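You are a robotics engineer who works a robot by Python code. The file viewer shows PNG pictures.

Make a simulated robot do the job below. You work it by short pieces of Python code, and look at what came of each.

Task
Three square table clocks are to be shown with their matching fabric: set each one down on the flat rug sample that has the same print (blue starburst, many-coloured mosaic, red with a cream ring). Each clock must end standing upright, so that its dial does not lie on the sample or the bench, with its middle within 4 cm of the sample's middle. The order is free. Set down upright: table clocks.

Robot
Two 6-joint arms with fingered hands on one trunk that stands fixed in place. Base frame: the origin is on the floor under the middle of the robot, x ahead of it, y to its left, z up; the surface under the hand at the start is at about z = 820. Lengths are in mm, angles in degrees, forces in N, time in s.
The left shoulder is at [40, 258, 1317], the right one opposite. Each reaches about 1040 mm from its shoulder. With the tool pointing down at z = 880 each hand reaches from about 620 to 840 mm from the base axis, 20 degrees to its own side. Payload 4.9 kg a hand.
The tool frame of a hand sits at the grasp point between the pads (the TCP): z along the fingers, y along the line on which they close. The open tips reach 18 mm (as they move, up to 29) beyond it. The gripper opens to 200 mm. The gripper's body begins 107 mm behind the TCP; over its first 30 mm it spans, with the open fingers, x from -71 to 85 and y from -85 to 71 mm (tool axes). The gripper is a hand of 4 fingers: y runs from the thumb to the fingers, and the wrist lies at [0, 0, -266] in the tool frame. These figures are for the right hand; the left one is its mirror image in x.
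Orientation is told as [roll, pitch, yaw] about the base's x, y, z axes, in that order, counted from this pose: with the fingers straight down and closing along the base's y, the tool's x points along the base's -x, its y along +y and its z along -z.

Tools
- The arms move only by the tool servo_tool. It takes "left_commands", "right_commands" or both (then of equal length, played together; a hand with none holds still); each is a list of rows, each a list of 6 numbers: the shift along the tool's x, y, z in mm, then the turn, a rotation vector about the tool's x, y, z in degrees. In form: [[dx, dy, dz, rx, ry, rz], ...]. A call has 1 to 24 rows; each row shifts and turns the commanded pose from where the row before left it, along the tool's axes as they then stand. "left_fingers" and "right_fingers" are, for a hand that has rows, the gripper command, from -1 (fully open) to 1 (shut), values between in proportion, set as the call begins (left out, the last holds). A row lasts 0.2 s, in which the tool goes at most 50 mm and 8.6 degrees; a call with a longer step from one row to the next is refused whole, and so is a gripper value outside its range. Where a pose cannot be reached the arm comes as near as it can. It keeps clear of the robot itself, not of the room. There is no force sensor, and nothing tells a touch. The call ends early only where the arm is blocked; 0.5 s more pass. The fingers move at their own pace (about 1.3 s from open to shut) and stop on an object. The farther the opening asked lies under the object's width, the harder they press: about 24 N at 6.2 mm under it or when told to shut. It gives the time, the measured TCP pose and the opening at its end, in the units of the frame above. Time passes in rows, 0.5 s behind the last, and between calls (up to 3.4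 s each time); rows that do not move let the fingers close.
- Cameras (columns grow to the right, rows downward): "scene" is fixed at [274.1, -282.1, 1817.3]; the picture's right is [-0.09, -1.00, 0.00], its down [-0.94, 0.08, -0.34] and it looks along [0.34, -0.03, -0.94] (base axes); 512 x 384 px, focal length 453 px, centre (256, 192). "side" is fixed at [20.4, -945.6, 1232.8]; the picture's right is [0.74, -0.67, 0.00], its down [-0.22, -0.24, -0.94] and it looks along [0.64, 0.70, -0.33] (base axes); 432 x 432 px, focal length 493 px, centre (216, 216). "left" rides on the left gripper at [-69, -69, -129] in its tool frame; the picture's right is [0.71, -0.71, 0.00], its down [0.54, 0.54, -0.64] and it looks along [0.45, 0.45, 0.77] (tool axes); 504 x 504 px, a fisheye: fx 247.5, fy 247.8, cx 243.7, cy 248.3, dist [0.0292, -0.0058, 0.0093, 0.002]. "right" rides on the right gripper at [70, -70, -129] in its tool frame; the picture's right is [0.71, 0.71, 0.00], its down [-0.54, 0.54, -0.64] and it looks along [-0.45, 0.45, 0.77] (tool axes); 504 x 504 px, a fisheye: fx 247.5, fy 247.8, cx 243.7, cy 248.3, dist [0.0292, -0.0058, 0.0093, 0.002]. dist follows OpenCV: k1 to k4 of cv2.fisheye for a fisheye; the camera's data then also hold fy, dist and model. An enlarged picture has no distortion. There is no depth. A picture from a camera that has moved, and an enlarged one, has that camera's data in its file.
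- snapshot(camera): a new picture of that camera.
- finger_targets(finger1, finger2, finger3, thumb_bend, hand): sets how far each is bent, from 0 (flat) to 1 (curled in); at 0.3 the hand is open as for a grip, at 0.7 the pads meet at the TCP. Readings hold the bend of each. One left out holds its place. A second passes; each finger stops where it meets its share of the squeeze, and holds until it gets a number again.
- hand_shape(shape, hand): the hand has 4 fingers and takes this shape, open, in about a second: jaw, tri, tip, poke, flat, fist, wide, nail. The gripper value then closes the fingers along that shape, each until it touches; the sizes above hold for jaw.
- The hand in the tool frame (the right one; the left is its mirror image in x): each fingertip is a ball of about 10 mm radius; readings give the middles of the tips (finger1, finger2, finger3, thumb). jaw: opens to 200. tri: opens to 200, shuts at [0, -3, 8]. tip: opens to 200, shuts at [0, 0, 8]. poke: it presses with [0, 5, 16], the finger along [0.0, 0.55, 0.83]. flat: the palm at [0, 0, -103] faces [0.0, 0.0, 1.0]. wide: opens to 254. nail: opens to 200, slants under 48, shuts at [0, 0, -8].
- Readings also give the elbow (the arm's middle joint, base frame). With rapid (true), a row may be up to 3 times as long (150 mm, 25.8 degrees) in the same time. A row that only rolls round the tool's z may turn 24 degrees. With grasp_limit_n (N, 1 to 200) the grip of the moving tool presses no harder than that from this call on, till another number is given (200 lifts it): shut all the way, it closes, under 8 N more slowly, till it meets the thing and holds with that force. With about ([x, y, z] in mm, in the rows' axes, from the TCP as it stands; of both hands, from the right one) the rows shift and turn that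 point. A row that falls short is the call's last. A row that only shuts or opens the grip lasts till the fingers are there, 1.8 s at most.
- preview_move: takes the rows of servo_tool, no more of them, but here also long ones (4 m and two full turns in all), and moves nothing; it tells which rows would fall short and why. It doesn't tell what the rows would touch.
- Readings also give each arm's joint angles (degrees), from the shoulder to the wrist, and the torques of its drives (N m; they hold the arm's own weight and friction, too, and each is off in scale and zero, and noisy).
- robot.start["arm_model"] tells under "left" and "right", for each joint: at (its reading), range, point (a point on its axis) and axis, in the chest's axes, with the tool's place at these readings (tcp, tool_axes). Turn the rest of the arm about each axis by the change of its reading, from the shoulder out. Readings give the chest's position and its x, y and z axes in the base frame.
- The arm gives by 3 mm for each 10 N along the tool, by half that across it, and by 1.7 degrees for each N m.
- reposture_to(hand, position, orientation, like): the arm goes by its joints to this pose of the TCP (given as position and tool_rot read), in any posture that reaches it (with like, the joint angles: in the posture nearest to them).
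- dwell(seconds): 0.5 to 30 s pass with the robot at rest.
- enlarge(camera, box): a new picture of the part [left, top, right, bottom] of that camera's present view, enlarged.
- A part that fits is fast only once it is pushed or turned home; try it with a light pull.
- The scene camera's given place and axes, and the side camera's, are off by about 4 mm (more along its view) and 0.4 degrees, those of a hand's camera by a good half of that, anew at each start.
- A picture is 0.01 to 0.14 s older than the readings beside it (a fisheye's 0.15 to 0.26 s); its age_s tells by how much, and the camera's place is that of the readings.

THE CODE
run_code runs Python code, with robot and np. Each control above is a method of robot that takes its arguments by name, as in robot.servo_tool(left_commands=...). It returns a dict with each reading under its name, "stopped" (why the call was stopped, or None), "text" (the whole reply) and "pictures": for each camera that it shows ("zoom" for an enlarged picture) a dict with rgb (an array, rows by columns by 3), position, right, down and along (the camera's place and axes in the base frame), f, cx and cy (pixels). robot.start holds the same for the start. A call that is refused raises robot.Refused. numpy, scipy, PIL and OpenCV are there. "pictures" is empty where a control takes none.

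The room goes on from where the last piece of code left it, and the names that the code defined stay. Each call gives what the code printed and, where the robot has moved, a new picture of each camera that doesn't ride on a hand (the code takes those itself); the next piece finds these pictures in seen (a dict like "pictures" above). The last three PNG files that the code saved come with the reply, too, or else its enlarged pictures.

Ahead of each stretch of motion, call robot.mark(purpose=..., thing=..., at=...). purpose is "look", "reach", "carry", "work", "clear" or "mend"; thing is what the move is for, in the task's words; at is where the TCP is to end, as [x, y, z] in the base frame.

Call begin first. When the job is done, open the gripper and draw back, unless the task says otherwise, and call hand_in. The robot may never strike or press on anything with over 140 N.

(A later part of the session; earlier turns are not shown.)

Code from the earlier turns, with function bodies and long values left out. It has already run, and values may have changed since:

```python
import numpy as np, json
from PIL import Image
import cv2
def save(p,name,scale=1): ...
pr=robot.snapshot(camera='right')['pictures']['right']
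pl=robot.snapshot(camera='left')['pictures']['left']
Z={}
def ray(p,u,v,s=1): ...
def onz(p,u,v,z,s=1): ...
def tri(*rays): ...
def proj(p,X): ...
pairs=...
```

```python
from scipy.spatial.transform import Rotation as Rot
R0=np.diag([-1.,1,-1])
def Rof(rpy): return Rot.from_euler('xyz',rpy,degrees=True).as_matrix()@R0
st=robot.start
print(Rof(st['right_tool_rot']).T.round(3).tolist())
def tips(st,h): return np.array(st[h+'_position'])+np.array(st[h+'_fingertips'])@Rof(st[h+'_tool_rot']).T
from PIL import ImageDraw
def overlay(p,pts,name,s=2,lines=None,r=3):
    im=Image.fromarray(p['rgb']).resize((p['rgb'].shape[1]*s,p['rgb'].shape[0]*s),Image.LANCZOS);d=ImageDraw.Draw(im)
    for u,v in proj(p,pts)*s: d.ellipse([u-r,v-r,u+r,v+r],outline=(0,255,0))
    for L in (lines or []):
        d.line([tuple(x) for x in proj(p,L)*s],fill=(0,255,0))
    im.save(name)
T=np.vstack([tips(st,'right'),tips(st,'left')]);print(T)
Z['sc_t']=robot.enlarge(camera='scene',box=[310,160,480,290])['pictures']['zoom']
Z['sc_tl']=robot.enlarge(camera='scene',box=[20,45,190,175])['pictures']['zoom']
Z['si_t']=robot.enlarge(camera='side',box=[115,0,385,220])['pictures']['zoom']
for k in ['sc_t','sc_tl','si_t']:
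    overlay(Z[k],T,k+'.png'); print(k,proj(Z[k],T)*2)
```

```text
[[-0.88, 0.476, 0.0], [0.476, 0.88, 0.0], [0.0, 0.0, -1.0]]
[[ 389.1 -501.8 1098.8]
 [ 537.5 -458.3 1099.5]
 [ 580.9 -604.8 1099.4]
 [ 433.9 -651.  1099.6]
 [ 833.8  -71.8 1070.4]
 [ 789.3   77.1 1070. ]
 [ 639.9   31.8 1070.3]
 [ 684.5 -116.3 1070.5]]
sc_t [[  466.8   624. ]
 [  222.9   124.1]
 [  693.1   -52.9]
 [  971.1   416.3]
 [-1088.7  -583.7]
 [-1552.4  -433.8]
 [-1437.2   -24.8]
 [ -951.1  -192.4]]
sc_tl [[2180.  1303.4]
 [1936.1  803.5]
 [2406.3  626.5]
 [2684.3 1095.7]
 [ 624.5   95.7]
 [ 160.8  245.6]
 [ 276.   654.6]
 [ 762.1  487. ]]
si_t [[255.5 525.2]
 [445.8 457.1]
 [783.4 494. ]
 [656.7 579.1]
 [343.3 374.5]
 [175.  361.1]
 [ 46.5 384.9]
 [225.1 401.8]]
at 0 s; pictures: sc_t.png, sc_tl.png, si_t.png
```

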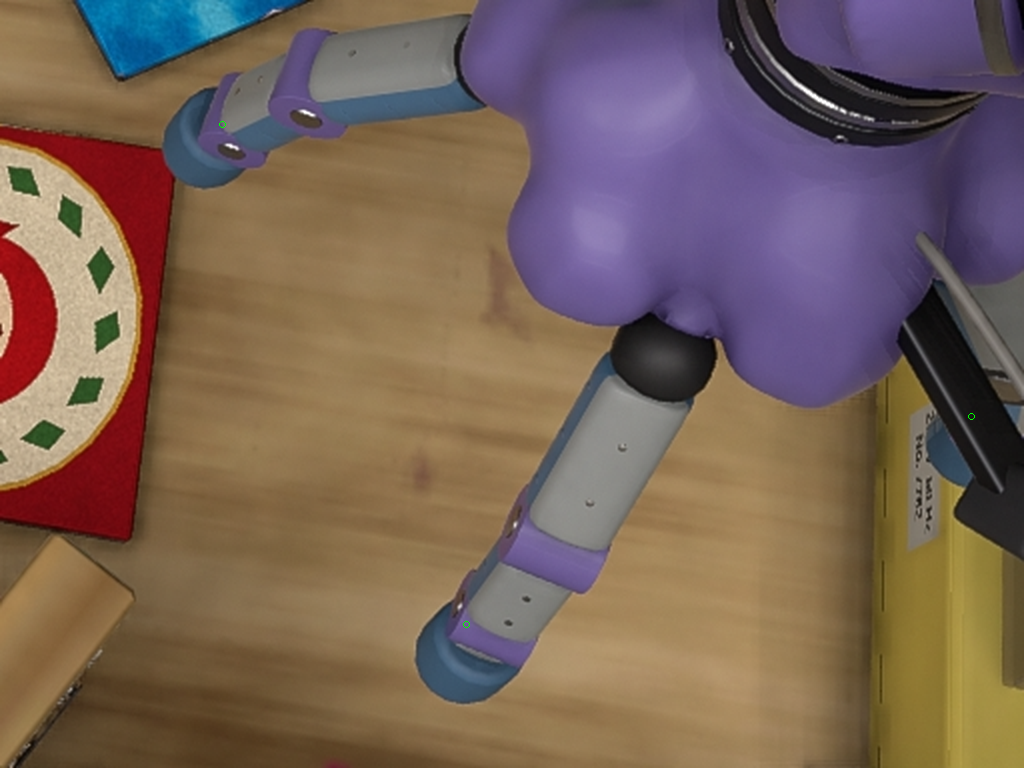

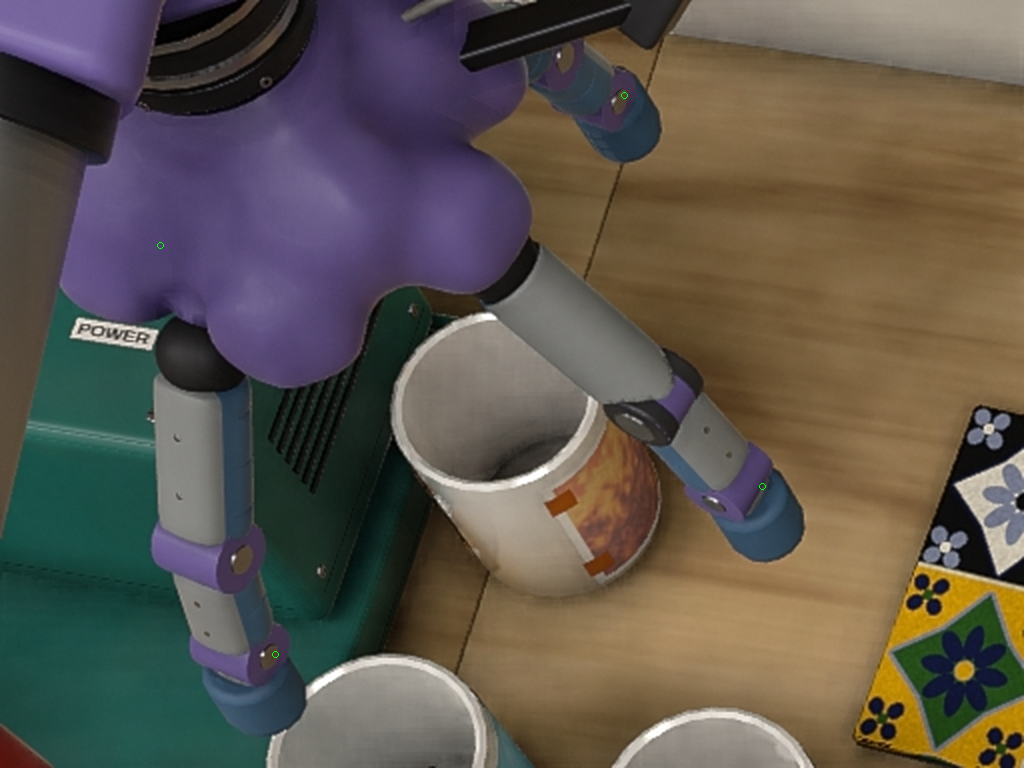

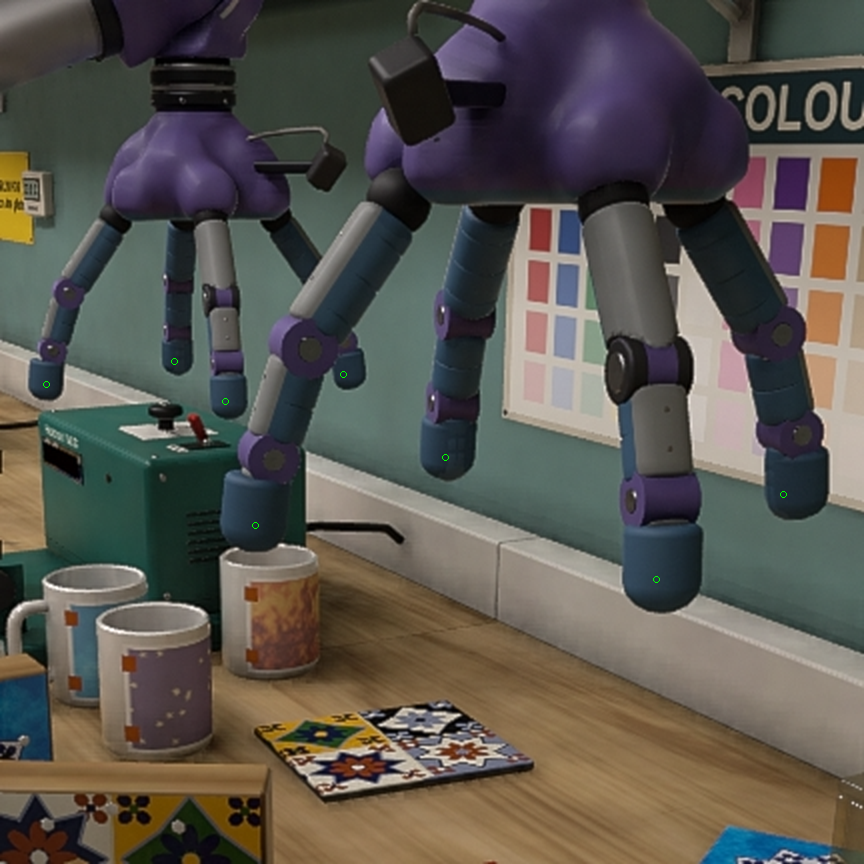

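```python
from scipy.optimize import least_squares
cam_of=lambda k: {'sc':'scene','scs':'scene','si':'side','sis':'side','r':'right','l':'left'}[k.split('_')[0]]
obs=[] # (point name, picture key, u, v, sigma px) in native zoom px
def add(n,k,u,v,s=2,sig=1.0): obs.append((n,k,u/s,v/s,sig))
for n,L in pairs.items():
    for i,(a,b) in enumerate(L):
        add(f'{n}{i}','sc_'+n,*a,sig=2.5);add(f'{n}{i}','si_'+n,*b,sig=2.5)
add('red0','r_red',655,787,sig=2.5);add('red1','r_red',765,565,sig=2.5);add('red2','r_red',112,302,sig=2.5);add('red3','r_red',62,572,sig=2.5)
add('mos2','r_s',836,211,sig=2);add('mos3','r_s',862,328,sig=2)
# mosaic sample
for n,sc,si,l,r in [('m_y',(173,242),(250,386),(527,647),(912,838)),('m_w',(298,274),(345,471),(708,347),(837,786)),('m_k',(219,113),(505,349),(295,391),None),('m_b',(342,143),(612,430),(464,8),None),('m_c',(260,188),(437,405),(498,362),None)]:
    add(n,'scs_m',*sc,s=1);add(n,'sis_m',*si);add(n,'l_m',*l)
    if r: add(n,'r_s',*r)
for n,sc,si,r in [('r0',(141,28),(528,260),(592,656)),('r1',(405,68),(826,468),(352,523)),('r2',(372,367),(280,624),(581,210)),('r3',(93,320),None,(843,399))]:
    add(n,'scs_r',*sc,s=1,sig=1.5);add(n,'r_s',*r,sig=1.5)
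    if si:add(n,'sis_r',*si,sig=1.5)
for n,sc,si,r in [('b0',(73,123),(236,273),(375,828)),('b1',(294,32),(760,378),(129,832)),('b2',(432,266),(655,645),(72,604)),('b3',(205,362),(58,512),(367,595)),('bc',(251,190),(421,434),(235,728))]:
    add(n,'scs_b',*sc,s=1,sig=1.5);add(n,'r_s',*r,sig=1.5);add(n,'sis_b',*si,sig=1.5)
known={f't{i}':T[i] for i in range(8)}
add('t0','sc_t',464,655,sig=4);add('t1','sc_t',208,143,sig=4);add('t4','sc_tl',626,128,sig=4);add('t7','sc_tl',766,523,sig=4);add('t6','sc_tl',260,695,sig=4)
for i,uv in {0:(250,522),1:(446,455),2:(797,492),3:(662,577),5:(177,361),6:(45,384),7:(227,402)}.items(): add(f't{i}','si_t',*uv,sig=3)
names=sorted({o[0] for o in obs}-set(known));cams=['scene','side','right','left']
def corr(p,c):
    q=dict(p);Rm=Rot.from_rotvec(np.radians(c[3:])).as_matrix()
    q['position']=p['position']+c[:3]
    for a in ['right','down','along']: q[a]=Rm@p[a]
    return q
X0=np.array([tri(*[ray(Z[k],u,v) for n,k,u,v,s in obs if n==m])[0] for m in names])
def res(x):
    C=x[:24].reshape(4,6);P=dict(zip(names,x[26:].reshape(-1,3)));P.update(known);r=[]
    for n,k,u,v,s in obs:
        r+=list((proj(corr(Z[k],C[cams.index(cam_of(k))]),P[n])[0]-[u,v])/s)
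    for i,(a,b) in enumerate([(4,.4),(4,.4),(2.3,.25),(2.3,.25)]): r+=list(C[i,:3]/a)+list(C[i,3:]/b)
    for n in names:
        if n[:3] in('red','mos','blu'):
            if n[-1]!='4': r.append((P[n][2]-x[24])/0.7)
        else: r.append((P[n][2]-x[25])/0.5)
    return np.array(r)
sol=least_squares(res,np.r_[np.zeros(24),959,826,X0.ravel()])
np.set_printoptions(precision=2,suppress=True)
CC=dict(zip(cams,sol.x[:24].reshape(4,6)));P=dict(zip(names,sol.x[26:].reshape(-1,3)))
print(CC,sol.x[24:26],np.sqrt(np.mean(sol.fun**2)))
for n in names: print(n,P[n])
CL={}
for n in ['red','mos','blue']:
    Q=np.array([P[f'{n}{i}'] for i in range(4)]);c=Q.mean(0)
    l=(Q[2]+Q[3]-Q[0]-Q[1])/2; t=(Q[1]+Q[2]-Q[0]-Q[3])/2
    CL[n]=dict(c=c,ang=np.degrees(np.arctan2(l[1],l[0])))
    print(n,c,np.linalg.norm(l),np.linalg.norm(t),CL[n]['ang'])
SM={'mos':P['m_c'],'red':np.mean([P[f'r{i}'] for i in range(4)],0),'blue':np.mean([P[f'b{i}'] for i in range(4)],0)};print(SM)
```

```text
{'scene': array([ 1.68, -2.07,  0.26,  0.1 , -0.52, -0.32]), 'side': array([-1.3 ,  0.63,  0.16, -0.02,  0.15, -0.03]), 'right': array([ 2.2 ,  1.45,  3.18, -0.02, -0.04,  0.2 ]), 'left': array([-1.47, -1.12, -0.52, -0.08,  0.13,  0.04])} [956.81 823.95] 0.49651487109935405
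b0 [ 823.   -439.54  823.95]
b1 [ 868.57 -571.1   823.83]
b2 [ 717.86 -622.14  823.91]
b3 [ 672.68 -491.19  823.67]
bc [ 771.75 -530.59  824.24]
blue0 [ 336.31 -165.27  956.83]
blue1 [ 330.35 -198.97  956.68]
blue2 [ 464.61 -226.73  956.66]
blue3 [ 472.21 -192.86  956.81]
blue4 [ 331.24 -197.41  818.92]
m_b [ 793.36 -238.2   824.01]
m_c [ 769.95 -192.61  824.29]
m_k [ 818.2  -172.84  823.94]
m_w [ 718.52 -210.28  824.04]
m_y [ 743.32 -144.74  823.82]
mos0 [ 365.22 -321.67  956.96]
mos1 [ 340.52 -345.39  956.67]
mos2 [ 438.23 -442.77  956.95]
mos3 [ 462.32 -419.38  956.86]
mos4 [ 341.2  -345.97  818.35]
r0 [ 675.66 -374.41  823.86]
r1 [ 639.7  -508.33  823.86]
r2 [ 485.52 -467.71  823.92]
r3 [ 522.14 -333.4   823.95]
red0 [ 339.67 -444.27  956.95]
red1 [ 306.07 -446.51  956.62]
red2 [ 314.53 -583.53  956.83]
red3 [ 347.74 -581.47  956.93]
red4 [ 305.37 -447.27  818.57]
red [ 327.01 -513.95  956.83] 137.3583257035003 33.47408372101518 -86.55067915586638
mos [ 401.57 -382.3   956.86] 137.8494401335492 33.91006912385531 -45.0392053432775
blue [ 400.87 -195.96  956.74] 137.89001322434024 34.457396569586955 -11.578404181913795
{'mos': array([ 769.95, -192.61,  824.29]), 'red': array([ 580.76, -420.96,  823.9 ]), 'blue': array([ 770.53, -531.  ,  823.84])}
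at 0 s; pictures: none, as the robot has not moved
```

```python
AM=robot.start['arm_model'];CH=np.array(st['chest position'])
CH=np.array([0,0,1317.])
def fk(h,q,full=False):
    m=AM[h];Rm=np.eye(3);t=np.zeros(3);pts=[];axs=[]
    for i in range(7):
        a=np.array(m['axis'][i],float);p=np.array(m['point'][i],float)
        pts.append(Rm@p+t+CH);axs.append(Rm@a)
        if np.linalg.norm(a)<.5: continue
        Ri=Rot.from_rotvec(a/np.linalg.norm(a)*np.radians(q[i]-m['at'][i])).as_matrix()
        t=t+Rm@(p-Ri@p);Rm=Rm@Ri
    pos=Rm@np.array(m['tcp'])+t+CH;Rt=Rm@np.array(m['tool_axes']).T
    return (pos,Rt,np.array(pts),np.array(axs)) if full else (pos,Rt)
idx=[0,1,3,4,5,6]
def ik(h,pos,Rt,q0):
    rg=np.array(AM[h]['range'])[idx]
    def f(x):
        q=np.zeros(7);q[idx]=x;p,R_=fk(h,q)
        return np.r_[p-pos,np.degrees(Rot.from_matrix(R_@Rt.T).as_rotvec())*5]
    s=least_squares(f,np.clip(np.array(q0,float)[idx],rg[:,0]+1e-3,rg[:,1]-1e-3),bounds=(rg[:,0],rg[:,1]),max_nfev=60)
    q=np.zeros(7);q[idx]=s.x;return q,np.linalg.norm(s.fun)
def ikall(h,pos,Rt,n=25):
    rng=np.random.default_rng(0);rg=np.array(AM[h]['range']);S=[]
    for i in range(n):
        q,e=ik(h,pos,Rt,rng.uniform(rg[:,0],rg[:,1]))
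        if e<0.5 and not any(np.abs(q-s).max()<2 for s in S): S.append(q)
    return S
np.set_printoptions(precision=1,suppress=True,linewidth=160)
for h in ['right','left']:
    p,R_,pts,axs=fk(h,AM[h]['at'],True);print(pts);print([round(float(np.degrees(np.arccos(axs[i]@axs[i+1]))),1) for i in (3,4,5)])
import time;t0=time.time()
for h in ['right','left']:
  for n,p in [('cl_'+k,CL[k]['c']-[0,0,22]) for k in CL]+[('s_'+k,SM[k]+[0,0,116]) for k in SM]:
    print(h,n,p)
    for q in ikall(h,p,Rof([0,0,0]),14): print('    ',q,'elbow',fk(h,q,True)[2][3])
print(time.time()-t0)
```

```text
[[  40.  -181.7 1317. ]
 [  40.  -258.1 1317. ]
 [  48.4 -359.9 1362.9]
 [ 100.3 -597.3 1464.1]
 [ 230.  -603.3 1443.1]
 [ 486.6 -554.  1372.9]
 [ 486.6 -554.  1317.9]]
[90.0, 60.0, 60.0]
[[  40.   181.6 1317. ]
 [  40.   258.1 1317. ]
 [ 137.5  214.2 1283.8]
 [ 375.5  111.7 1237.2]
 [ 497.3   64.3 1250.6]
 [ 737.   -19.6 1343.8]
 [ 737.1  -19.6 1288.8]]
[90.0, 60.0, 60.0]
right cl_red [ 327.  -513.9  934.8]
right cl_mos [ 401.6 -382.3  934.9]
     [  -3.4   52.7    0.   127.6  110.8 -139.8   -5.4] elbow [  59.2 -554.9 1089.2]
     [-32.3 127.3   0.  127.6 -96.3  49.6 122.8] elbow [ 188.5 -554.9 1490.8]
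     [-32.3 127.3   0.  127.6 109.8 -49.7 -31.1] elbow [ 188.3 -555.1 1490.6]
right cl_blue [ 400.9 -196.   934.7]
right s_mos [ 769.9 -192.6  940.3]
     [ 59.   -5.5   0.   43.1 131.4 128.1  48.3] elbow [ 375.3 -222.5 1153.7]
     [  59.    -5.5    0.    43.1   42.9 -128.   -40.2] elbow [ 375.3 -222.5 1153.7]
right s_red [ 580.8 -421.   939.9]
right s_blue [ 770.5 -531.   939.8]
left cl_red [ 327.  -513.9  934.8]
left cl_mos [ 401.6 -382.3  934.9]
left cl_blue [ 400.9 -196.   934.7]
left s_mos [ 769.9 -192.6  940.3]
left s_red [ 580.8 -421.   939.9]
left s_blue [ 770.5 -531.   939.8]
25.26682686805725
at 0 s; pictures: none, as the robot has not moved
```

```python
def rotm(a,t):
    K=np.array([[0,-a[2],a[1]],[a[2],0,-a[0]],[-a[1],a[0],0]]);return np.eye(3)+np.sin(t)*K+(1-np.cos(t))*K@K
def cr(a,b): return np.array([a[1]*b[2]-a[2]*b[1],a[2]*b[0]-a[0]*b[2],a[0]*b[1]-a[1]*b[0]])
def pk1(w,u,v):
    u=u-w*(w@u);v=v-w*(w@v);return np.arctan2(w@cr(u,v),u@v)
def pk2(w1,w2,u,v):
    c=w1@w2;al=(c*(w2@u)-w1@v)/(c*c-1);be=(c*(w1@v)-w2@u)/(c*c-1);x=cr(w1,w2)
    g2=(u@u-al*al-be*be-2*al*be*c)/(x@x)
    if g2<0: return []
    out=[]
    for g in (np.sqrt(g2),-np.sqrt(g2)):
        z=al*w1+be*w2+g*x;out.append((pk1(w1,z,v),pk1(w2,u,z)))
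    return out
MD={}
for h in AM:
    m=AM[h];ax=[np.array(a,float)/max(np.linalg.norm(a),1e-9) for a in m['axis']];pt=np.array(m['point'],float)+CH
    Rt=np.array(m['tool_axes']).T;u,_,vt=np.linalg.svd(Rt);Rt=u@vt
    MD[h]=dict(ax=ax,S=pt[1],E=pt[3],W=pt[5],Rt=Rt,off=Rt.T@(pt[5]-np.array(m['tcp'])-CH),at=np.array(m['at']),rg=np.array(m['range']))
def aik(h,pos,Rt,lim=True):
    m=MD[h];ax=m['ax'];W=pos+Rt@m['off'];d=np.linalg.norm(W-m['S']);w=ax[3]
    u=m['W']-m['E'];v=m['S']-m['E'];up=u-w*(w@u);vp=v-w*(w@v);d2=d*d-(w@(u-v))**2
    c=(up@up+vp@vp-d2)/(2*np.linalg.norm(up)*np.linalg.norm(vp))
    if abs(c)>1: return []
    t0=pk1(w,u,v);out=[]
    for t4 in (t0+np.arccos(c),t0-np.arccos(c)):
        q4=(m['at'][3]+np.degrees(t4)+180)%360-180
        if not(m['rg'][3,0]<=q4<=m['rg'][3,1]): continue
        R4=rotm(w,t4);W1=m['E']+R4@u-m['S']
        for t1,t2 in pk2(ax[0],ax[1],W1,W-m['S']):
            Ra=rotm(ax[0],t1)@rotm(ax[1],t2)@R4;Rw=Ra.T@Rt@m['Rt'].T
            for t5,t6 in pk2(ax[4],ax[5],ax[6],Rw@ax[6]):
                R7=(rotm(ax[4],t5)@rotm(ax[5],t6)).T@Rw;t7=pk1(ax[6],ax[5],R7@ax[5])
                q=(m['at']+np.degrees([t1,t2,0,t4,t5,t6,t7])+180)%360-180
                mg=np.minimum(q-m['rg'][:,0],m['rg'][:,1]-q)[idx].min()
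                if mg>=0 or not lim: out.append((q,mg))
    return out
print(aik('right',np.array(st['right_position']),Rof(st['right_tool_rot'])))
for h in ['right','left']:
  for n,p in [('cl_'+k,CL[k]['c']-[0,0,22]) for k in CL]+[('s_'+k,SM[k]+[0,0,116]) for k in SM]:
    print(h,n,p, np.linalg.norm(p+[0,0,266]-MD[h]['S']).round())
    for q,mg in aik(h,p,Rof([0,0,0]),False): print('    ',q,round(mg),'elbow',fk(h,q,True)[2][3])
```

```text
[(array([ -9.9, 114. ,   0. , 101.8, 138.3, -90. , -23.9]), np.float64(25.73248364365128)), (array([ -9.9, 114. ,   0. , 101.8, -94.9,  90. , 102.9]), np.float64(32.95481507200418))]
right cl_red [ 327.  -513.9  934.8] 402.0
right cl_mos [ 401.6 -382.3  934.9] 400.0
     [  -3.4   52.7    0.   127.6  110.8 -139.7   -5.4] 16 elbow [  59.2 -555.1 1089.5]
     [  -3.4   52.7    0.   127.6 -176.7  139.7   67.1] -13 elbow [  59.2 -555.1 1089.5]
     [-32.3 127.3   0.  127.6 109.8 -49.6 -31.2] 16 elbow [ 188.5 -554.9 1490.8]
     [-32.3 127.3   0.  127.6 -96.3  49.6 122.8] 16 elbow [ 188.5 -554.9 1490.8]
right cl_blue [ 400.9 -196.   934.7] 384.0
     [ -37.4 -153.8    0.   130.3 -106.8  -26.  -131.7] -131 elbow [ 269.4  -93.6 1563.3]
     [ -37.4 -153.8    0.   130.3   60.    26.    35.1] -131 elbow [ 269.4  -93.6 1563.3]
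right s_mos [ 769.9 -192.6  940.3] 741.0
     [  59.    -5.5    0.    43.1   42.9 -128.   -40.2] 18 elbow [ 375.3 -222.5 1153.7]
     [ 59.   -5.5   0.   43.1 131.4 128.   48.3] 18 elbow [ 375.3 -222.5 1153.7]
     [ -76.3 -174.5    0.    43.1 -158.8  -71.2  -65.7] -152 elbow [ 408.6 -222.5 1373.2]
     [ -76.3 -174.5    0.    43.1  -18.2   71.2   74.9] -152 elbow [ 408.6 -222.5 1373.2]
right s_red [ 580.8 -421.   939.9] 576.0
     [-50.2 154.7   0.   93.7 163.6 -42.5 -76.4] -8 elbow [ 320.  -417.8 1507.9]
     [-50.2 154.7   0.   93.7 -38.4  42.5  81.6] -8 elbow [ 320.  -417.8 1507.9]
right s_blue [ 770.5 -531.   939.8] 788.0
left cl_red [ 327.  -513.9  934.8] 832.0
left cl_mos [ 401.6 -382.3  934.9] 745.0
     [ -62.4 -112.6    0.    41.3 -130.5  -74.5  161.8] -90 elbow [ 182.1  -86.5 1354.4]
     [ -62.4 -112.6    0.    41.3    7.9   74.5  -59.8] -90 elbow [ 182.1  -86.5 1354.4]
     [  26.7  -67.4    0.    41.3  -18.8 -112.6  170.9] -44 elbow [ 133.7  -86.5 1203.6]
     [ 26.7 -67.4   0.   41.3  87.4 112.6 -82.9] -44 elbow [ 133.7  -86.5 1203.6]
left cl_blue [ 400.9 -196.   934.7] 592.0
left s_mos [ 769.9 -192.6  940.3] 865.0
left s_red [ 580.8 -421.   939.9] 875.0
left s_blue [ 770.5 -531.   939.8] 1081.0
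at 0 s; pictures: none, as the robot has not moved
```

```python
def C_(k): return corr(Z[k],CC[cam_of(k)])
def totool(X,st,h): return Rof(st[h+'_tool_rot']).T@(X-np.array(st[h+'_position']))
for a,b in [((663,358),(398,200)),((555,555),(304,347)),((492,635),(268,458)),((464,655),(250,522))]:
    X,e=tri(ray(C_('sc_t'),*a,2),ray(C_('si_t'),*b,2));print(totool(X,st,'right'),np.round(e,1))
sc0=corr(st['pictures']['scene'],CC['scene']);si0=corr(st['pictures']['side'],CC['side']);l0=corr(pl,CC['left']);r0=corr(pr,CC['right'])
print('mug lilac',tri(ray(sc0,279,366,2),ray(l0,629,285,2),ray(si0,163,195)))
print('mug orange',tri(ray(sc0,205,230,2),ray(l0,328,326,2),ray(si0,199,175)))
print('mug blue',tri(ray(sc0,165,346,2),ray(l0,519,424,2)))
print('mug pink',tri(ray(sc0,123,480,2),ray(l0,666,511,2)))
print('mug beige',onz(sc0,238,498,915,2))
print('red lever',tri(ray(l0,543,714,2),ray(si0,107,113)))
print('wall foot',onz(sc0,260,105,819,2),onz(sc0,890,195,819,2),'front edge',onz(sc0,0,597,819,2),onz(sc0,1024,768,819,2))
print('yellow foot',onz(sc0,897,593,819,2),onz(r0,338,77,819,2),onz(r0,234,316,819,2))
save(robot.enlarge(camera='side',box=[250,200,432,432])['pictures']['zoom'],'a.png',2)
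save(robot.enlarge(camera='scene',box=[400,160,512,340])['pictures']['zoom'],'b.png',2)
Z['r_y']=robot.enlarge(camera='right',box=[0,0,190,240])['pictures']['zoom'];save(Z['r_y'],'c.png',2)
```

```text
[  57.4    0.2 -105.5] [0.1 0.1]
[ 94.   -1.3 -54.7] [1.8 1.8]
[107.7  -0.7 -14.9] [1.7 1.7]
[111.9   0.5   8.2] [1. 1.]
mug lilac (array([656.2, -63. , 906.4]), [np.float64(1.5023743534906016), np.float64(1.3357094842177946), np.float64(1.1563799475391627)])
mug orange (array([831.7,  18.1, 907.6]), [np.float64(2.3710293064992727), np.float64(1.5665213553006847), np.float64(1.1775621269133874)])
mug blue (array([690.1,  58.7, 903.9]), [np.float64(1.8671168428953664), np.float64(1.8671168428952944)])
mug pink (array([543.2,  97.6, 906. ]), [np.float64(0.5953995893389314), np.float64(0.5953995893390283)])
mug beige [510.7 -24.2 915. ]
red lever (array([ 649.9,  150.4, 1072.8]), [np.float64(0.04237488873686765), np.float64(0.042374888737136525)])
wall foot [1066.6  -18.8  819. ] [ 853.5 -816.9  819. ] front edge [449.7 258.7 819. ] [ 181.7 -794.3  819. ]
yellow foot [ 364.8 -707.7  819. ] [ 364.9 -707.8  819. ] [ 587.6 -769.5  819. ]
at 0 s; pictures: a.png, b.png, c.png
```

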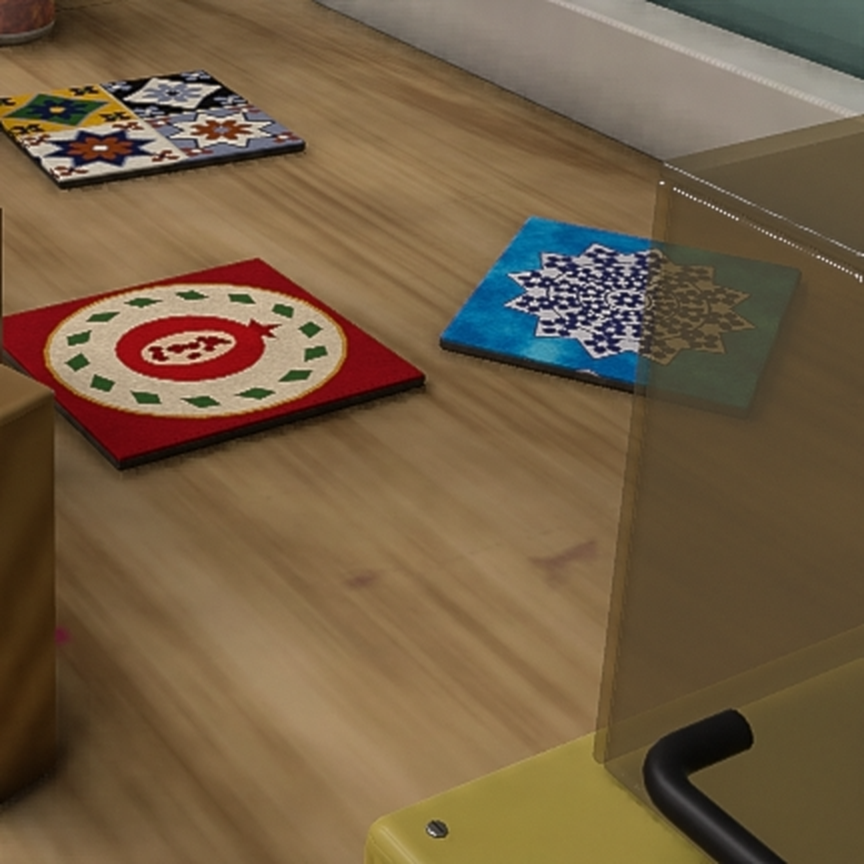

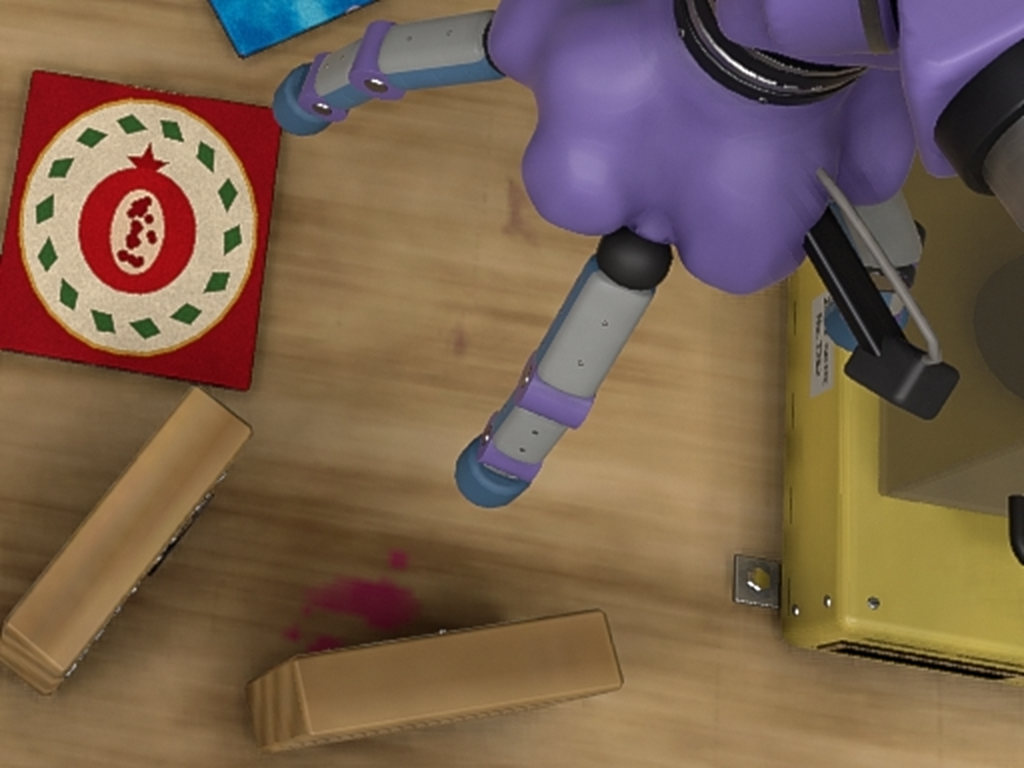

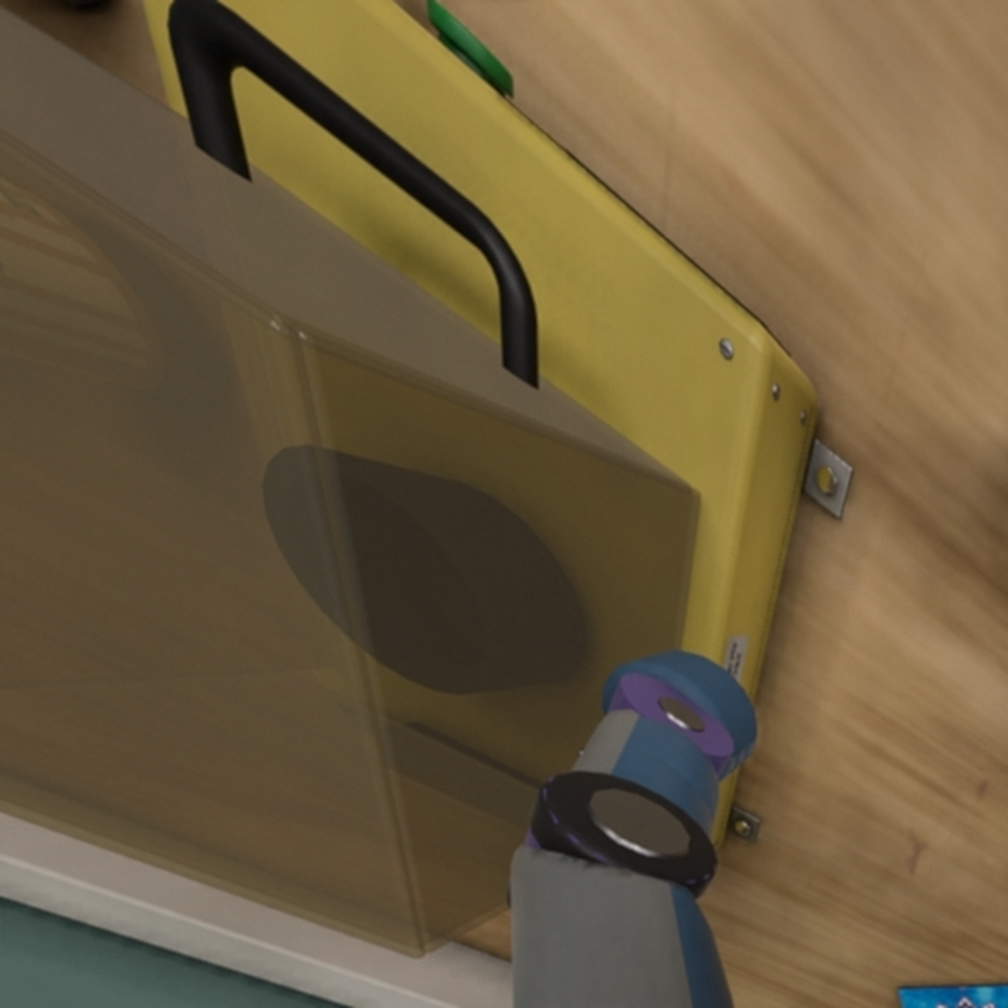

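```python
Z['si_y']=robot.enlarge(camera='side',box=[250,200,432,432])['pictures']['zoom']
print(tri(ray(C_('si_y'),662,183,2),ray(C_('r_y'),290,330,2)));print(tri(ray(C_('si_y'),600,762,2),ray(C_('r_y'),700,488,2)))
Xc=tri(ray(C_('si_y'),662,183,2),ray(C_('r_y'),290,330,2))[0];print(onz(C_('r_y'),420,955,Xc[2],2))
# clock frame: n = dial normal (horizontal), l = long axis, z up
DIAL={'red':CL['red']['ang']+90,'mos':CL['mos']['ang']-90,'blue':CL['blue']['ang']-90};print(DIAL)
def Rz(a): return rotm(np.array([0,0,1.]),np.radians(a))
def Ry(a): return rotm(np.array([0,1.,0]),np.radians(a))
def Rx(a): return rotm(np.array([1.,0,0]),np.radians(a))
def grasp_R(dial,tilt,flip):
    # clock frame x = dial normal; tilt>0 leans the wrist to the dial side; pinch (tool y) along the clock's width
    return Rz(dial)@Ry(tilt)@Rz(180*flip)@R0
def fmt(S): return ' | '.join(f"{q[idx].round().astype(int).tolist()} m{mg:.0f}" for q,mg in S if mg>3)
for n in ['red','mos','blue']:
    for tilt in [-30,-20,-10,0,10,20,25,30,35,40]:
        for fl in (0,1):
            s=fmt(aik('right',CL[n]['c']-[0,0,28],grasp_R(DIAL[n],tilt,fl)))
            if s: print(n,tilt,fl,s)
```

```text
(array([ 391.9, -745.4, 1063.6]), [np.float64(0.5604655300731207), np.float64(0.5604655300728076)])
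(array([ 391. , -745.4,  897.1]), [np.float64(1.2987114859967108), np.float64(1.2987114859967568)])
[ 571.2 -796.  1063.6]
{'red': np.float64(3.4493208441336236), 'mos': np.float64(-135.0392053432775), 'blue': np.float64(-101.5784041819138)}
red 25 0 [-9, 71, 111, 136, -148, -13] m16 | [-32, 109, 111, 132, -92, -45] m32 | [-32, 109, 111, -103, 92, 80] m33
red 25 1 [-9, 71, 111, 136, -147, 167] m5 | [-32, 109, 111, 132, -92, 135] m32 | [-32, 109, 111, -103, 92, -100] m33
red 30 0 [-40, 121, 107, 140, -86, -52] m24 | [-40, 121, 107, -89, 86, 78] m26
red 30 1 [-40, 121, 107, 140, -86, 128] m24 | [-40, 121, 107, -89, 86, -102] m26
red 35 0 [-46, 129, 103, 148, -85, -57] m16 | [-46, 129, 103, -81, 85, 74] m18
red 35 1 [-46, 129, 103, 148, -85, 123] m16 | [-46, 129, 103, -81, 85, -106] m18
red 40 0 [-51, 134, 99, 156, -87, -60] m8 | [-51, 134, 99, -75, 87, 69] m13
red 40 1 [-51, 134, 99, 156, -87, 120] m8 | [-51, 134, 99, -75, 87, -111] m13
mos 0 0 [-4, 52, 127, 109, -139, 129] m17 | [-34, 128, 127, 109, -48, 104] m17 | [-34, 128, 127, -96, 48, -101] m17
mos 0 1 [-4, 52, 127, 109, -139, -51] m17 | [-34, 128, 127, 109, -48, -76] m17 | [-34, 128, 127, -96, 48, 79] m17
blue 25 0 [-5, 22, 132, 105, -142, 96] m12
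blue 25 1 [-5, 22, 132, 105, -142, -84] m12
blue 30 0 [-7, 31, 132, 103, -123, 85] m12
blue 30 1 [-7, 31, 132, 103, -123, -95] m12
blue 35 0 [-10, 39, 131, 103, -107, 76] m13 | [-44, 141, 131, -137, -12, -52] m6 | [-44, 141, 131, 37, 12, 122] m6
blue 35 1 [-10, 39, 131, 103, -107, -104] m13 | [-10, 39, 131, -145, 107, 8] m13 | [-44, 141, 131, -137, -12, 128] m6 | [-44, 141, 131, 37, 12, -58] m6
blue 40 0 [-14, 46, 129, 104, -93, 68] m15 | [-14, 46, 129, -131, 93, -168] m4 | [-45, 134, 129, -145, -15, -48] m13 | [-45, 134, 129, 28, 15, 124] m13
blue 40 1 [-14, 46, 129, 104, -93, -112] m15 | [-14, 46, 129, -131, 93, 12] m15 | [-45, 134, 129, -145, -15, 132] m13 | [-45, 134, 129, 28, 15, -56] m13
at 0 s; pictures: 028_zoom.png
```

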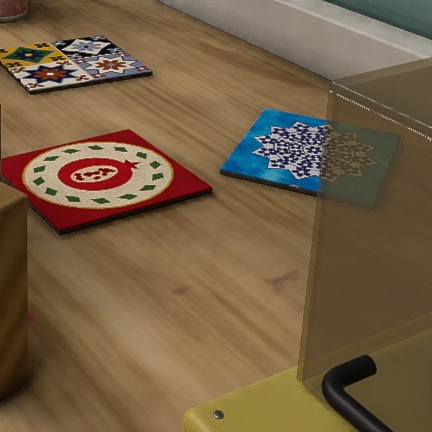

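```python
for n in ['red','mos','blue']:
    for tilt in [15,25,30,35]:
        for dial in [-60,-90,-120,-150,180,150]:
          for fl in (0,1):
            s=fmt(aik('right',SM[n]+[0,0,110],grasp_R(dial,tilt,fl)))
            if s: print(n,tilt,dial,fl,s)
```

```text
red 15 -90 0 [26, 33, 88, 112, -151, 68] m13
red 15 -90 1 [26, 33, 88, 112, -151, -112] m13
red 15 -120 0 [20, 37, 96, 101, -134, 88] m30
red 15 -120 1 [20, 37, 95, 101, -134, -92] m30 | [-48, 143, 95, -26, 36, 6] m4
red 15 -150 0 [16, 38, 102, 91, -126, 115] m38 | [-45, 142, 102, 150, -25, 69] m5 | [-45, 142, 102, -42, 25, -124] m5
red 15 -150 1 [16, 38, 102, 91, -126, -65] m38 | [-45, 142, 102, 150, -25, -111] m5 | [-45, 142, 102, -42, 25, 56] m5
red 15 180 0 [15, 34, 106, 82, -130, 146] m26
red 15 180 1 [15, 34, 106, 82, -130, -34] m34
red 15 150 0 [17, 26, 107, 145, 141, -111] m19
red 15 150 1 [17, 26, 107, 75, -141, -1] m23 | [17, 26, 107, 145, 141, 69] m19
red 25 -90 0 [26, 37, 83, 117, -142, 60] m22 | [-56, 143, 83, -13, 57, 133] m4
red 25 -90 1 [26, 37, 82, 117, -142, -120] m22 | [-56, 143, 82, -13, 57, -47] m4
red 25 -120 0 [15, 45, 95, 105, -115, 76] m49
red 25 -120 1 [15, 45, 95, 105, -115, -104] m49 | [15, 45, 95, -152, 115, 0] m12 | [-48, 135, 95, -16, 35, -9] m12
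red 25 -150 0 [7, 49, 106, 89, -100, 104] m38 | [7, 49, 106, -152, 100, -137] m12 | [-42, 131, 106, 138, -17, 68] m16 | [-42, 131, 106, -50, 17, -120] m16
red 25 -150 1 [7, 49, 106, 89, -100, -76] m38 | [7, 49, 106, -153, 100, 43] m11 | [-42, 131, 106, 138, -17, -112] m16 | [-42, 131, 106, -50, 17, 60] m16
red 25 180 0 [6, 41, 113, 73, -108, 139] m31 | [-43, 139, 113, 73, -18, 168] m4 | [-43, 139, 113, -116, 18, -21] m8
red 25 180 1 [6, 41, 113, 73, -108, -41] m31 | [-43, 139, 113, 73, -18, -12] m8 | [-43, 139, 113, -116, 18, 159] m8
red 25 150 0 [10, 26, 114, 148, 127, -99] m16
red 25 150 1 [10, 26, 114, 59, -127, -9] m30 | [10, 26, 114, 148, 127, 81] m16
red 30 -90 0 [26, 38, 79, 121, -140, 57] m24 | [-58, 142, 79, -155, -62, -19] m5 | [-58, 142, 79, -9, 62, 127] m5
red 30 -90 1 [26, 38, 79, 121, -140, -123] m24 | [-58, 142, 79, -155, -62, 161] m5 | [-58, 142, 79, -9, 62, -53] m5
red 30 -120 0 [12, 48, 95, 107, -106, 70] m49 | [-48, 132, 95, -10, 36, 163] m9
red 30 -120 1 [12, 48, 95, 107, -106, -110] m49 | [12, 48, 95, -140, 106, 3] m24 | [-48, 132, 95, -10, 36, -17] m15
red 30 -150 0 [2, 54, 108, 89, -87, 100] m36 | [2, 54, 108, -141, 87, -131] m23 | [-41, 126, 108, 132, -13, 68] m21 | [-41, 126, 108, -55, 13, -118] m21
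red 30 -150 1 [2, 54, 108, 89, -87, -80] m36 | [2, 54, 108, -141, 87, 49] m23 | [-41, 126, 108, 132, -13, -112] m21 | [-41, 126, 108, -55, 13, 62] m21
red 30 180 0 [1, 45, 116, 68, -96, 138] m28 | [-42, 135, 116, -141, 21, -2] m12
red 30 180 1 [1, 45, 116, 68, -96, -42] m28 | [-42, 135, 116, 50, -21, 8] m12
red 30 150 0 [7, 25, 116, 50, -120, 167] m5 | [7, 25, 116, 149, 120, -95] m15
red 30 150 1 [7, 25, 116, 50, -120, -13] m28 | [7, 25, 116, 149, 120, 85] m15
red 35 -90 0 [26, 39, 76, 125, -138, 54] m26 | [26, 39, 76, -160, 138, 130] m4 | [-60, 141, 76, -148, -68, -22] m6 | [-60, 141, 76, -6, 68, 120] m6
red 35 -90 1 [26, 39, 76, 125, -138, -126] m26 | [26, 39, 76, -160, 138, -50] m4 | [-60, 141, 76, -148, -68, 158] m6 | [-60, 141, 76, -6, 68, -60] m6
red 35 -120 0 [9, 51, 94, 111, -98, 64] m50 | [-48, 129, 94, -4, 38, 154] m18
red 35 -120 1 [9, 51, 94, 111, -98, -116] m50 | [9, 51, 94, -129, 98, 4] m35 | [-48, 129, 94, -4, 38, -26] m18
red 35 -150 0 [-4, 61, 109, 89, -72, 95] m35 | [-4, 61, 109, -131, 72, -125] m33 | [-40, 120, 109, 126, -10, 67] m26 | [-40, 120, 109, -59, 10, -118] m26
red 35 -150 1 [-4, 60, 109, 89, -72, -85] m35 | [-4, 60, 109, -131, 72, 55] m33 | [-40, 120, 109, 126, -10, -113] m26 | [-40, 120, 109, -59, 10, 62] m26
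red 35 180 0 [-4, 50, 118, 63, -85, 137] m26 | [-42, 130, 118, 33, -26, -157] m15 | [-42, 130, 118, -160, 26, 10] m4
red 35 180 1 [-4, 50, 118, 63, -85, -43] m26 | [-42, 130, 118, 33, -25, 23] m17
red 35 150 0 [4, 24, 119, 42, -113, 164] m8 | [4, 24, 119, 148, 113, -90] m16
red 35 150 1 [4, 24, 119, 42, -113, -16] m25 | [4, 24, 119, 148, 113, 90] m16
mos 15 -90 0 [58, 0, 43, 60, -126, 47] m23 | [58, 0, 43, 151, 126, 138] m13
mos 15 -90 1 [58, 0, 43, 60, -126, -133] m23 | [58, 0, 43, 151, 126, -42] m13
mos 15 -120 0 [50, -1, 58, 56, -124, 77] m22
mos 15 -120 1 [50, -1, 58, 56, -124, -103] m22 | [50, -1, 58, 150, 124, -10] m14
mos 15 -150 0 [45, -3, 66, 46, -121, 105] m20 | [45, -3, 66, 143, 121, -158] m14
mos 15 -150 1 [45, -3, 66, 46, -121, -75] m20 | [45, -3, 66, 143, 121, 22] m20
mos 15 180 0 [44, -7, 68, 35, -120, 133] m16 | [44, -7, 68, 133, 120, -128] m16
mos 15 180 1 [44, -7, 68, 35, -120, -47] m16 | [44, -7, 68, 133, 120, 52] m16
mos 15 150 0 [46, -10, 64, 25, -121, 164] m8 | [46, -10, 64, 123, 121, -99] m13
mos 15 150 1 [46, -10, 64, 25, -121, -16] m13 | [46, -10, 64, 123, 121, 81] m13
mos 25 -90 0 [58, 4, 41, 70, -123, 44] m27
mos 25 -90 1 [58, 4, 41, 70, -123, -136] m27
mos 25 -120 0 [45, 3, 64, 64, -118, 73] m26
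mos 25 -120 1 [45, 3, 64, 64, -118, -107] m26
mos 25 -150 0 [38, -1, 76, 48, -112, 100] m22 | [38, -1, 76, 155, 112, -154] m9
mos 25 -150 1 [38, -1, 76, 48, -112, -80] m22 | [38, -1, 76, 155, 112, 26] m9
mos 25 180 0 [36, -8, 79, 28, -109, 127] m15 | [36, -8, 79, 137, 109, -124] m15
mos 25 180 1 [36, -8, 79, 28, -109, -53] m15 | [36, -8, 79, 137, 109, 56] m15
mos 25 150 0 [39, -13, 73, 11, -111, 157] m10 | [39, -13, 73, 119, 111, -95] m10
mos 25 150 1 [39, -13, 73, 11, -111, -23] m10 | [39, -13, 73, 119, 111, 85] m10
mos 30 -90 0 [58, 6, 39, 75, -122, 42] m29
mos 30 -90 1 [58, 6, 39, 75, -122, -138] m29
mos 30 -120 0 [43, 5, 66, 68, -114, 71] m28
mos 30 -120 1 [43, 5, 66, 68, -114, -109] m28
mos 30 -150 0 [35, 0, 80, 49, -107, 97] m23 | [35, 0, 80, 161, 107, -151] m3
mos 30 -150 1 [35, 0, 80, 49, -107, -83] m23 | [35, 0, 80, 161, 107, 29] m3
mos 30 180 0 [32, -8, 83, 24, -103, 123] m15 | [32, -8, 83, 139, 103, -121] m15
mos 30 180 1 [32, -8, 83, 24, -103, -57] m15 | [32, -8, 83, 139, 103, 59] m15
mos 30 150 0 [36, -15, 76, 3, -105, 154] m8 | [36, -15, 76, 117, 105, -92] m8
mos 30 150 1 [36, -15, 76, 3, -105, -26] m8 | [36, -15, 76, 117, 105, 88] m8
mos 35 -90 0 [58, 7, 36, 80, -120, 39] m30
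mos 35 -90 1 [58, 7, 36, 80, -120, -141] m30
mos 35 -120 0 [41, 7, 68, 72, -110, 68] m30
mos 35 -120 1 [41, 7, 68, 72, -110, -112] m30
mos 35 -150 0 [31, 1, 83, 49, -101, 94] m24
mos 35 -150 1 [31, 1, 83, 49, -101, -86] m24
mos 35 180 0 [29, -9, 87, 20, -97, 120] m14 | [29, -9, 87, 142, 97, -119] m14
mos 35 180 1 [29, -9, 87, 20, -97, -60] m14 | [29, -9, 87, 142, 97, 61] m14
mos 35 150 0 [32, -17, 79, -4, -99, 151] m6 | [32, -17, 79, 116, 99, -89] m6
mos 35 150 1 [32, -17, 79, -4, -99, -29] m6 | [32, -17, 79, 116, 99, 91] m6
blue 15 -150 0 [57, 26, 39, 60, -108, 75] m37
blue 15 -150 1 [57, 26, 39, 60, -108, -105] m37
blue 15 180 0 [51, 25, 50, 54, -108, 109] m48
blue 15 180 1 [51, 25, 50, 54, -108, -71] m48
blue 15 150 0 [51, 22, 51, 45, -109, 141] m31 | [51, 22, 51, 155, 109, -109] m9
blue 15 150 1 [51, 22, 51, 45, -109, -39] m45 | [51, 22, 51, 155, 109, 71] m9
blue 25 -150 0 [48, 30, 50, 70, -102, 73] m48
blue 25 -150 1 [48, 30, 49, 70, -102, -107] m47
blue 25 180 0 [41, 28, 63, 57, -99, 108] m51
blue 25 180 1 [41, 28, 63, 57, -99, -72] m51
blue 25 150 0 [41, 22, 65, 41, -102, 141] m31 | [41, 22, 65, 157, 102, -102] m7
blue 25 150 1 [41, 22, 65, 41, -102, -39] m45 | [41, 22, 65, 157, 102, 78] m7
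blue 30 -150 0 [45, 32, 53, 75, -98, 71] m51
blue 30 -150 1 [45, 32, 53, 75, -98, -109] m51
blue 30 180 0 [36, 30, 68, 58, -93, 107] m53
blue 30 180 1 [36, 30, 68, 58, -93, -73] m53
blue 30 150 0 [37, 23, 71, 38, -97, 141] m31 | [37, 23, 71, 158, 97, -98] m6
blue 30 150 1 [37, 23, 71, 38, -97, -39] m46 | [37, 23, 71, 158, 97, 82] m6
blue 35 -150 0 [41, 34, 56, 79, -93, 69] m54 | [41, 34, 56, -156, 93, -167] m5
blue 35 -150 1 [41, 34, 56, 79, -93, -111] m54 | [41, 34, 56, -156, 93, 13] m8
blue 35 180 0 [32, 31, 73, 58, -86, 106] m54
blue 35 180 1 [32, 31, 73, 58, -86, -74] m54
blue 35 150 0 [33, 23, 75, 34, -92, 141] m31 | [33, 23, 75, 159, 92, -94] m5
blue 35 150 1 [33, 23, 75, 34, -92, -39] m46 | [33, 23, 75, 159, 92, 86] m5
at 0 s; pictures: none, as the robot has not moved
```

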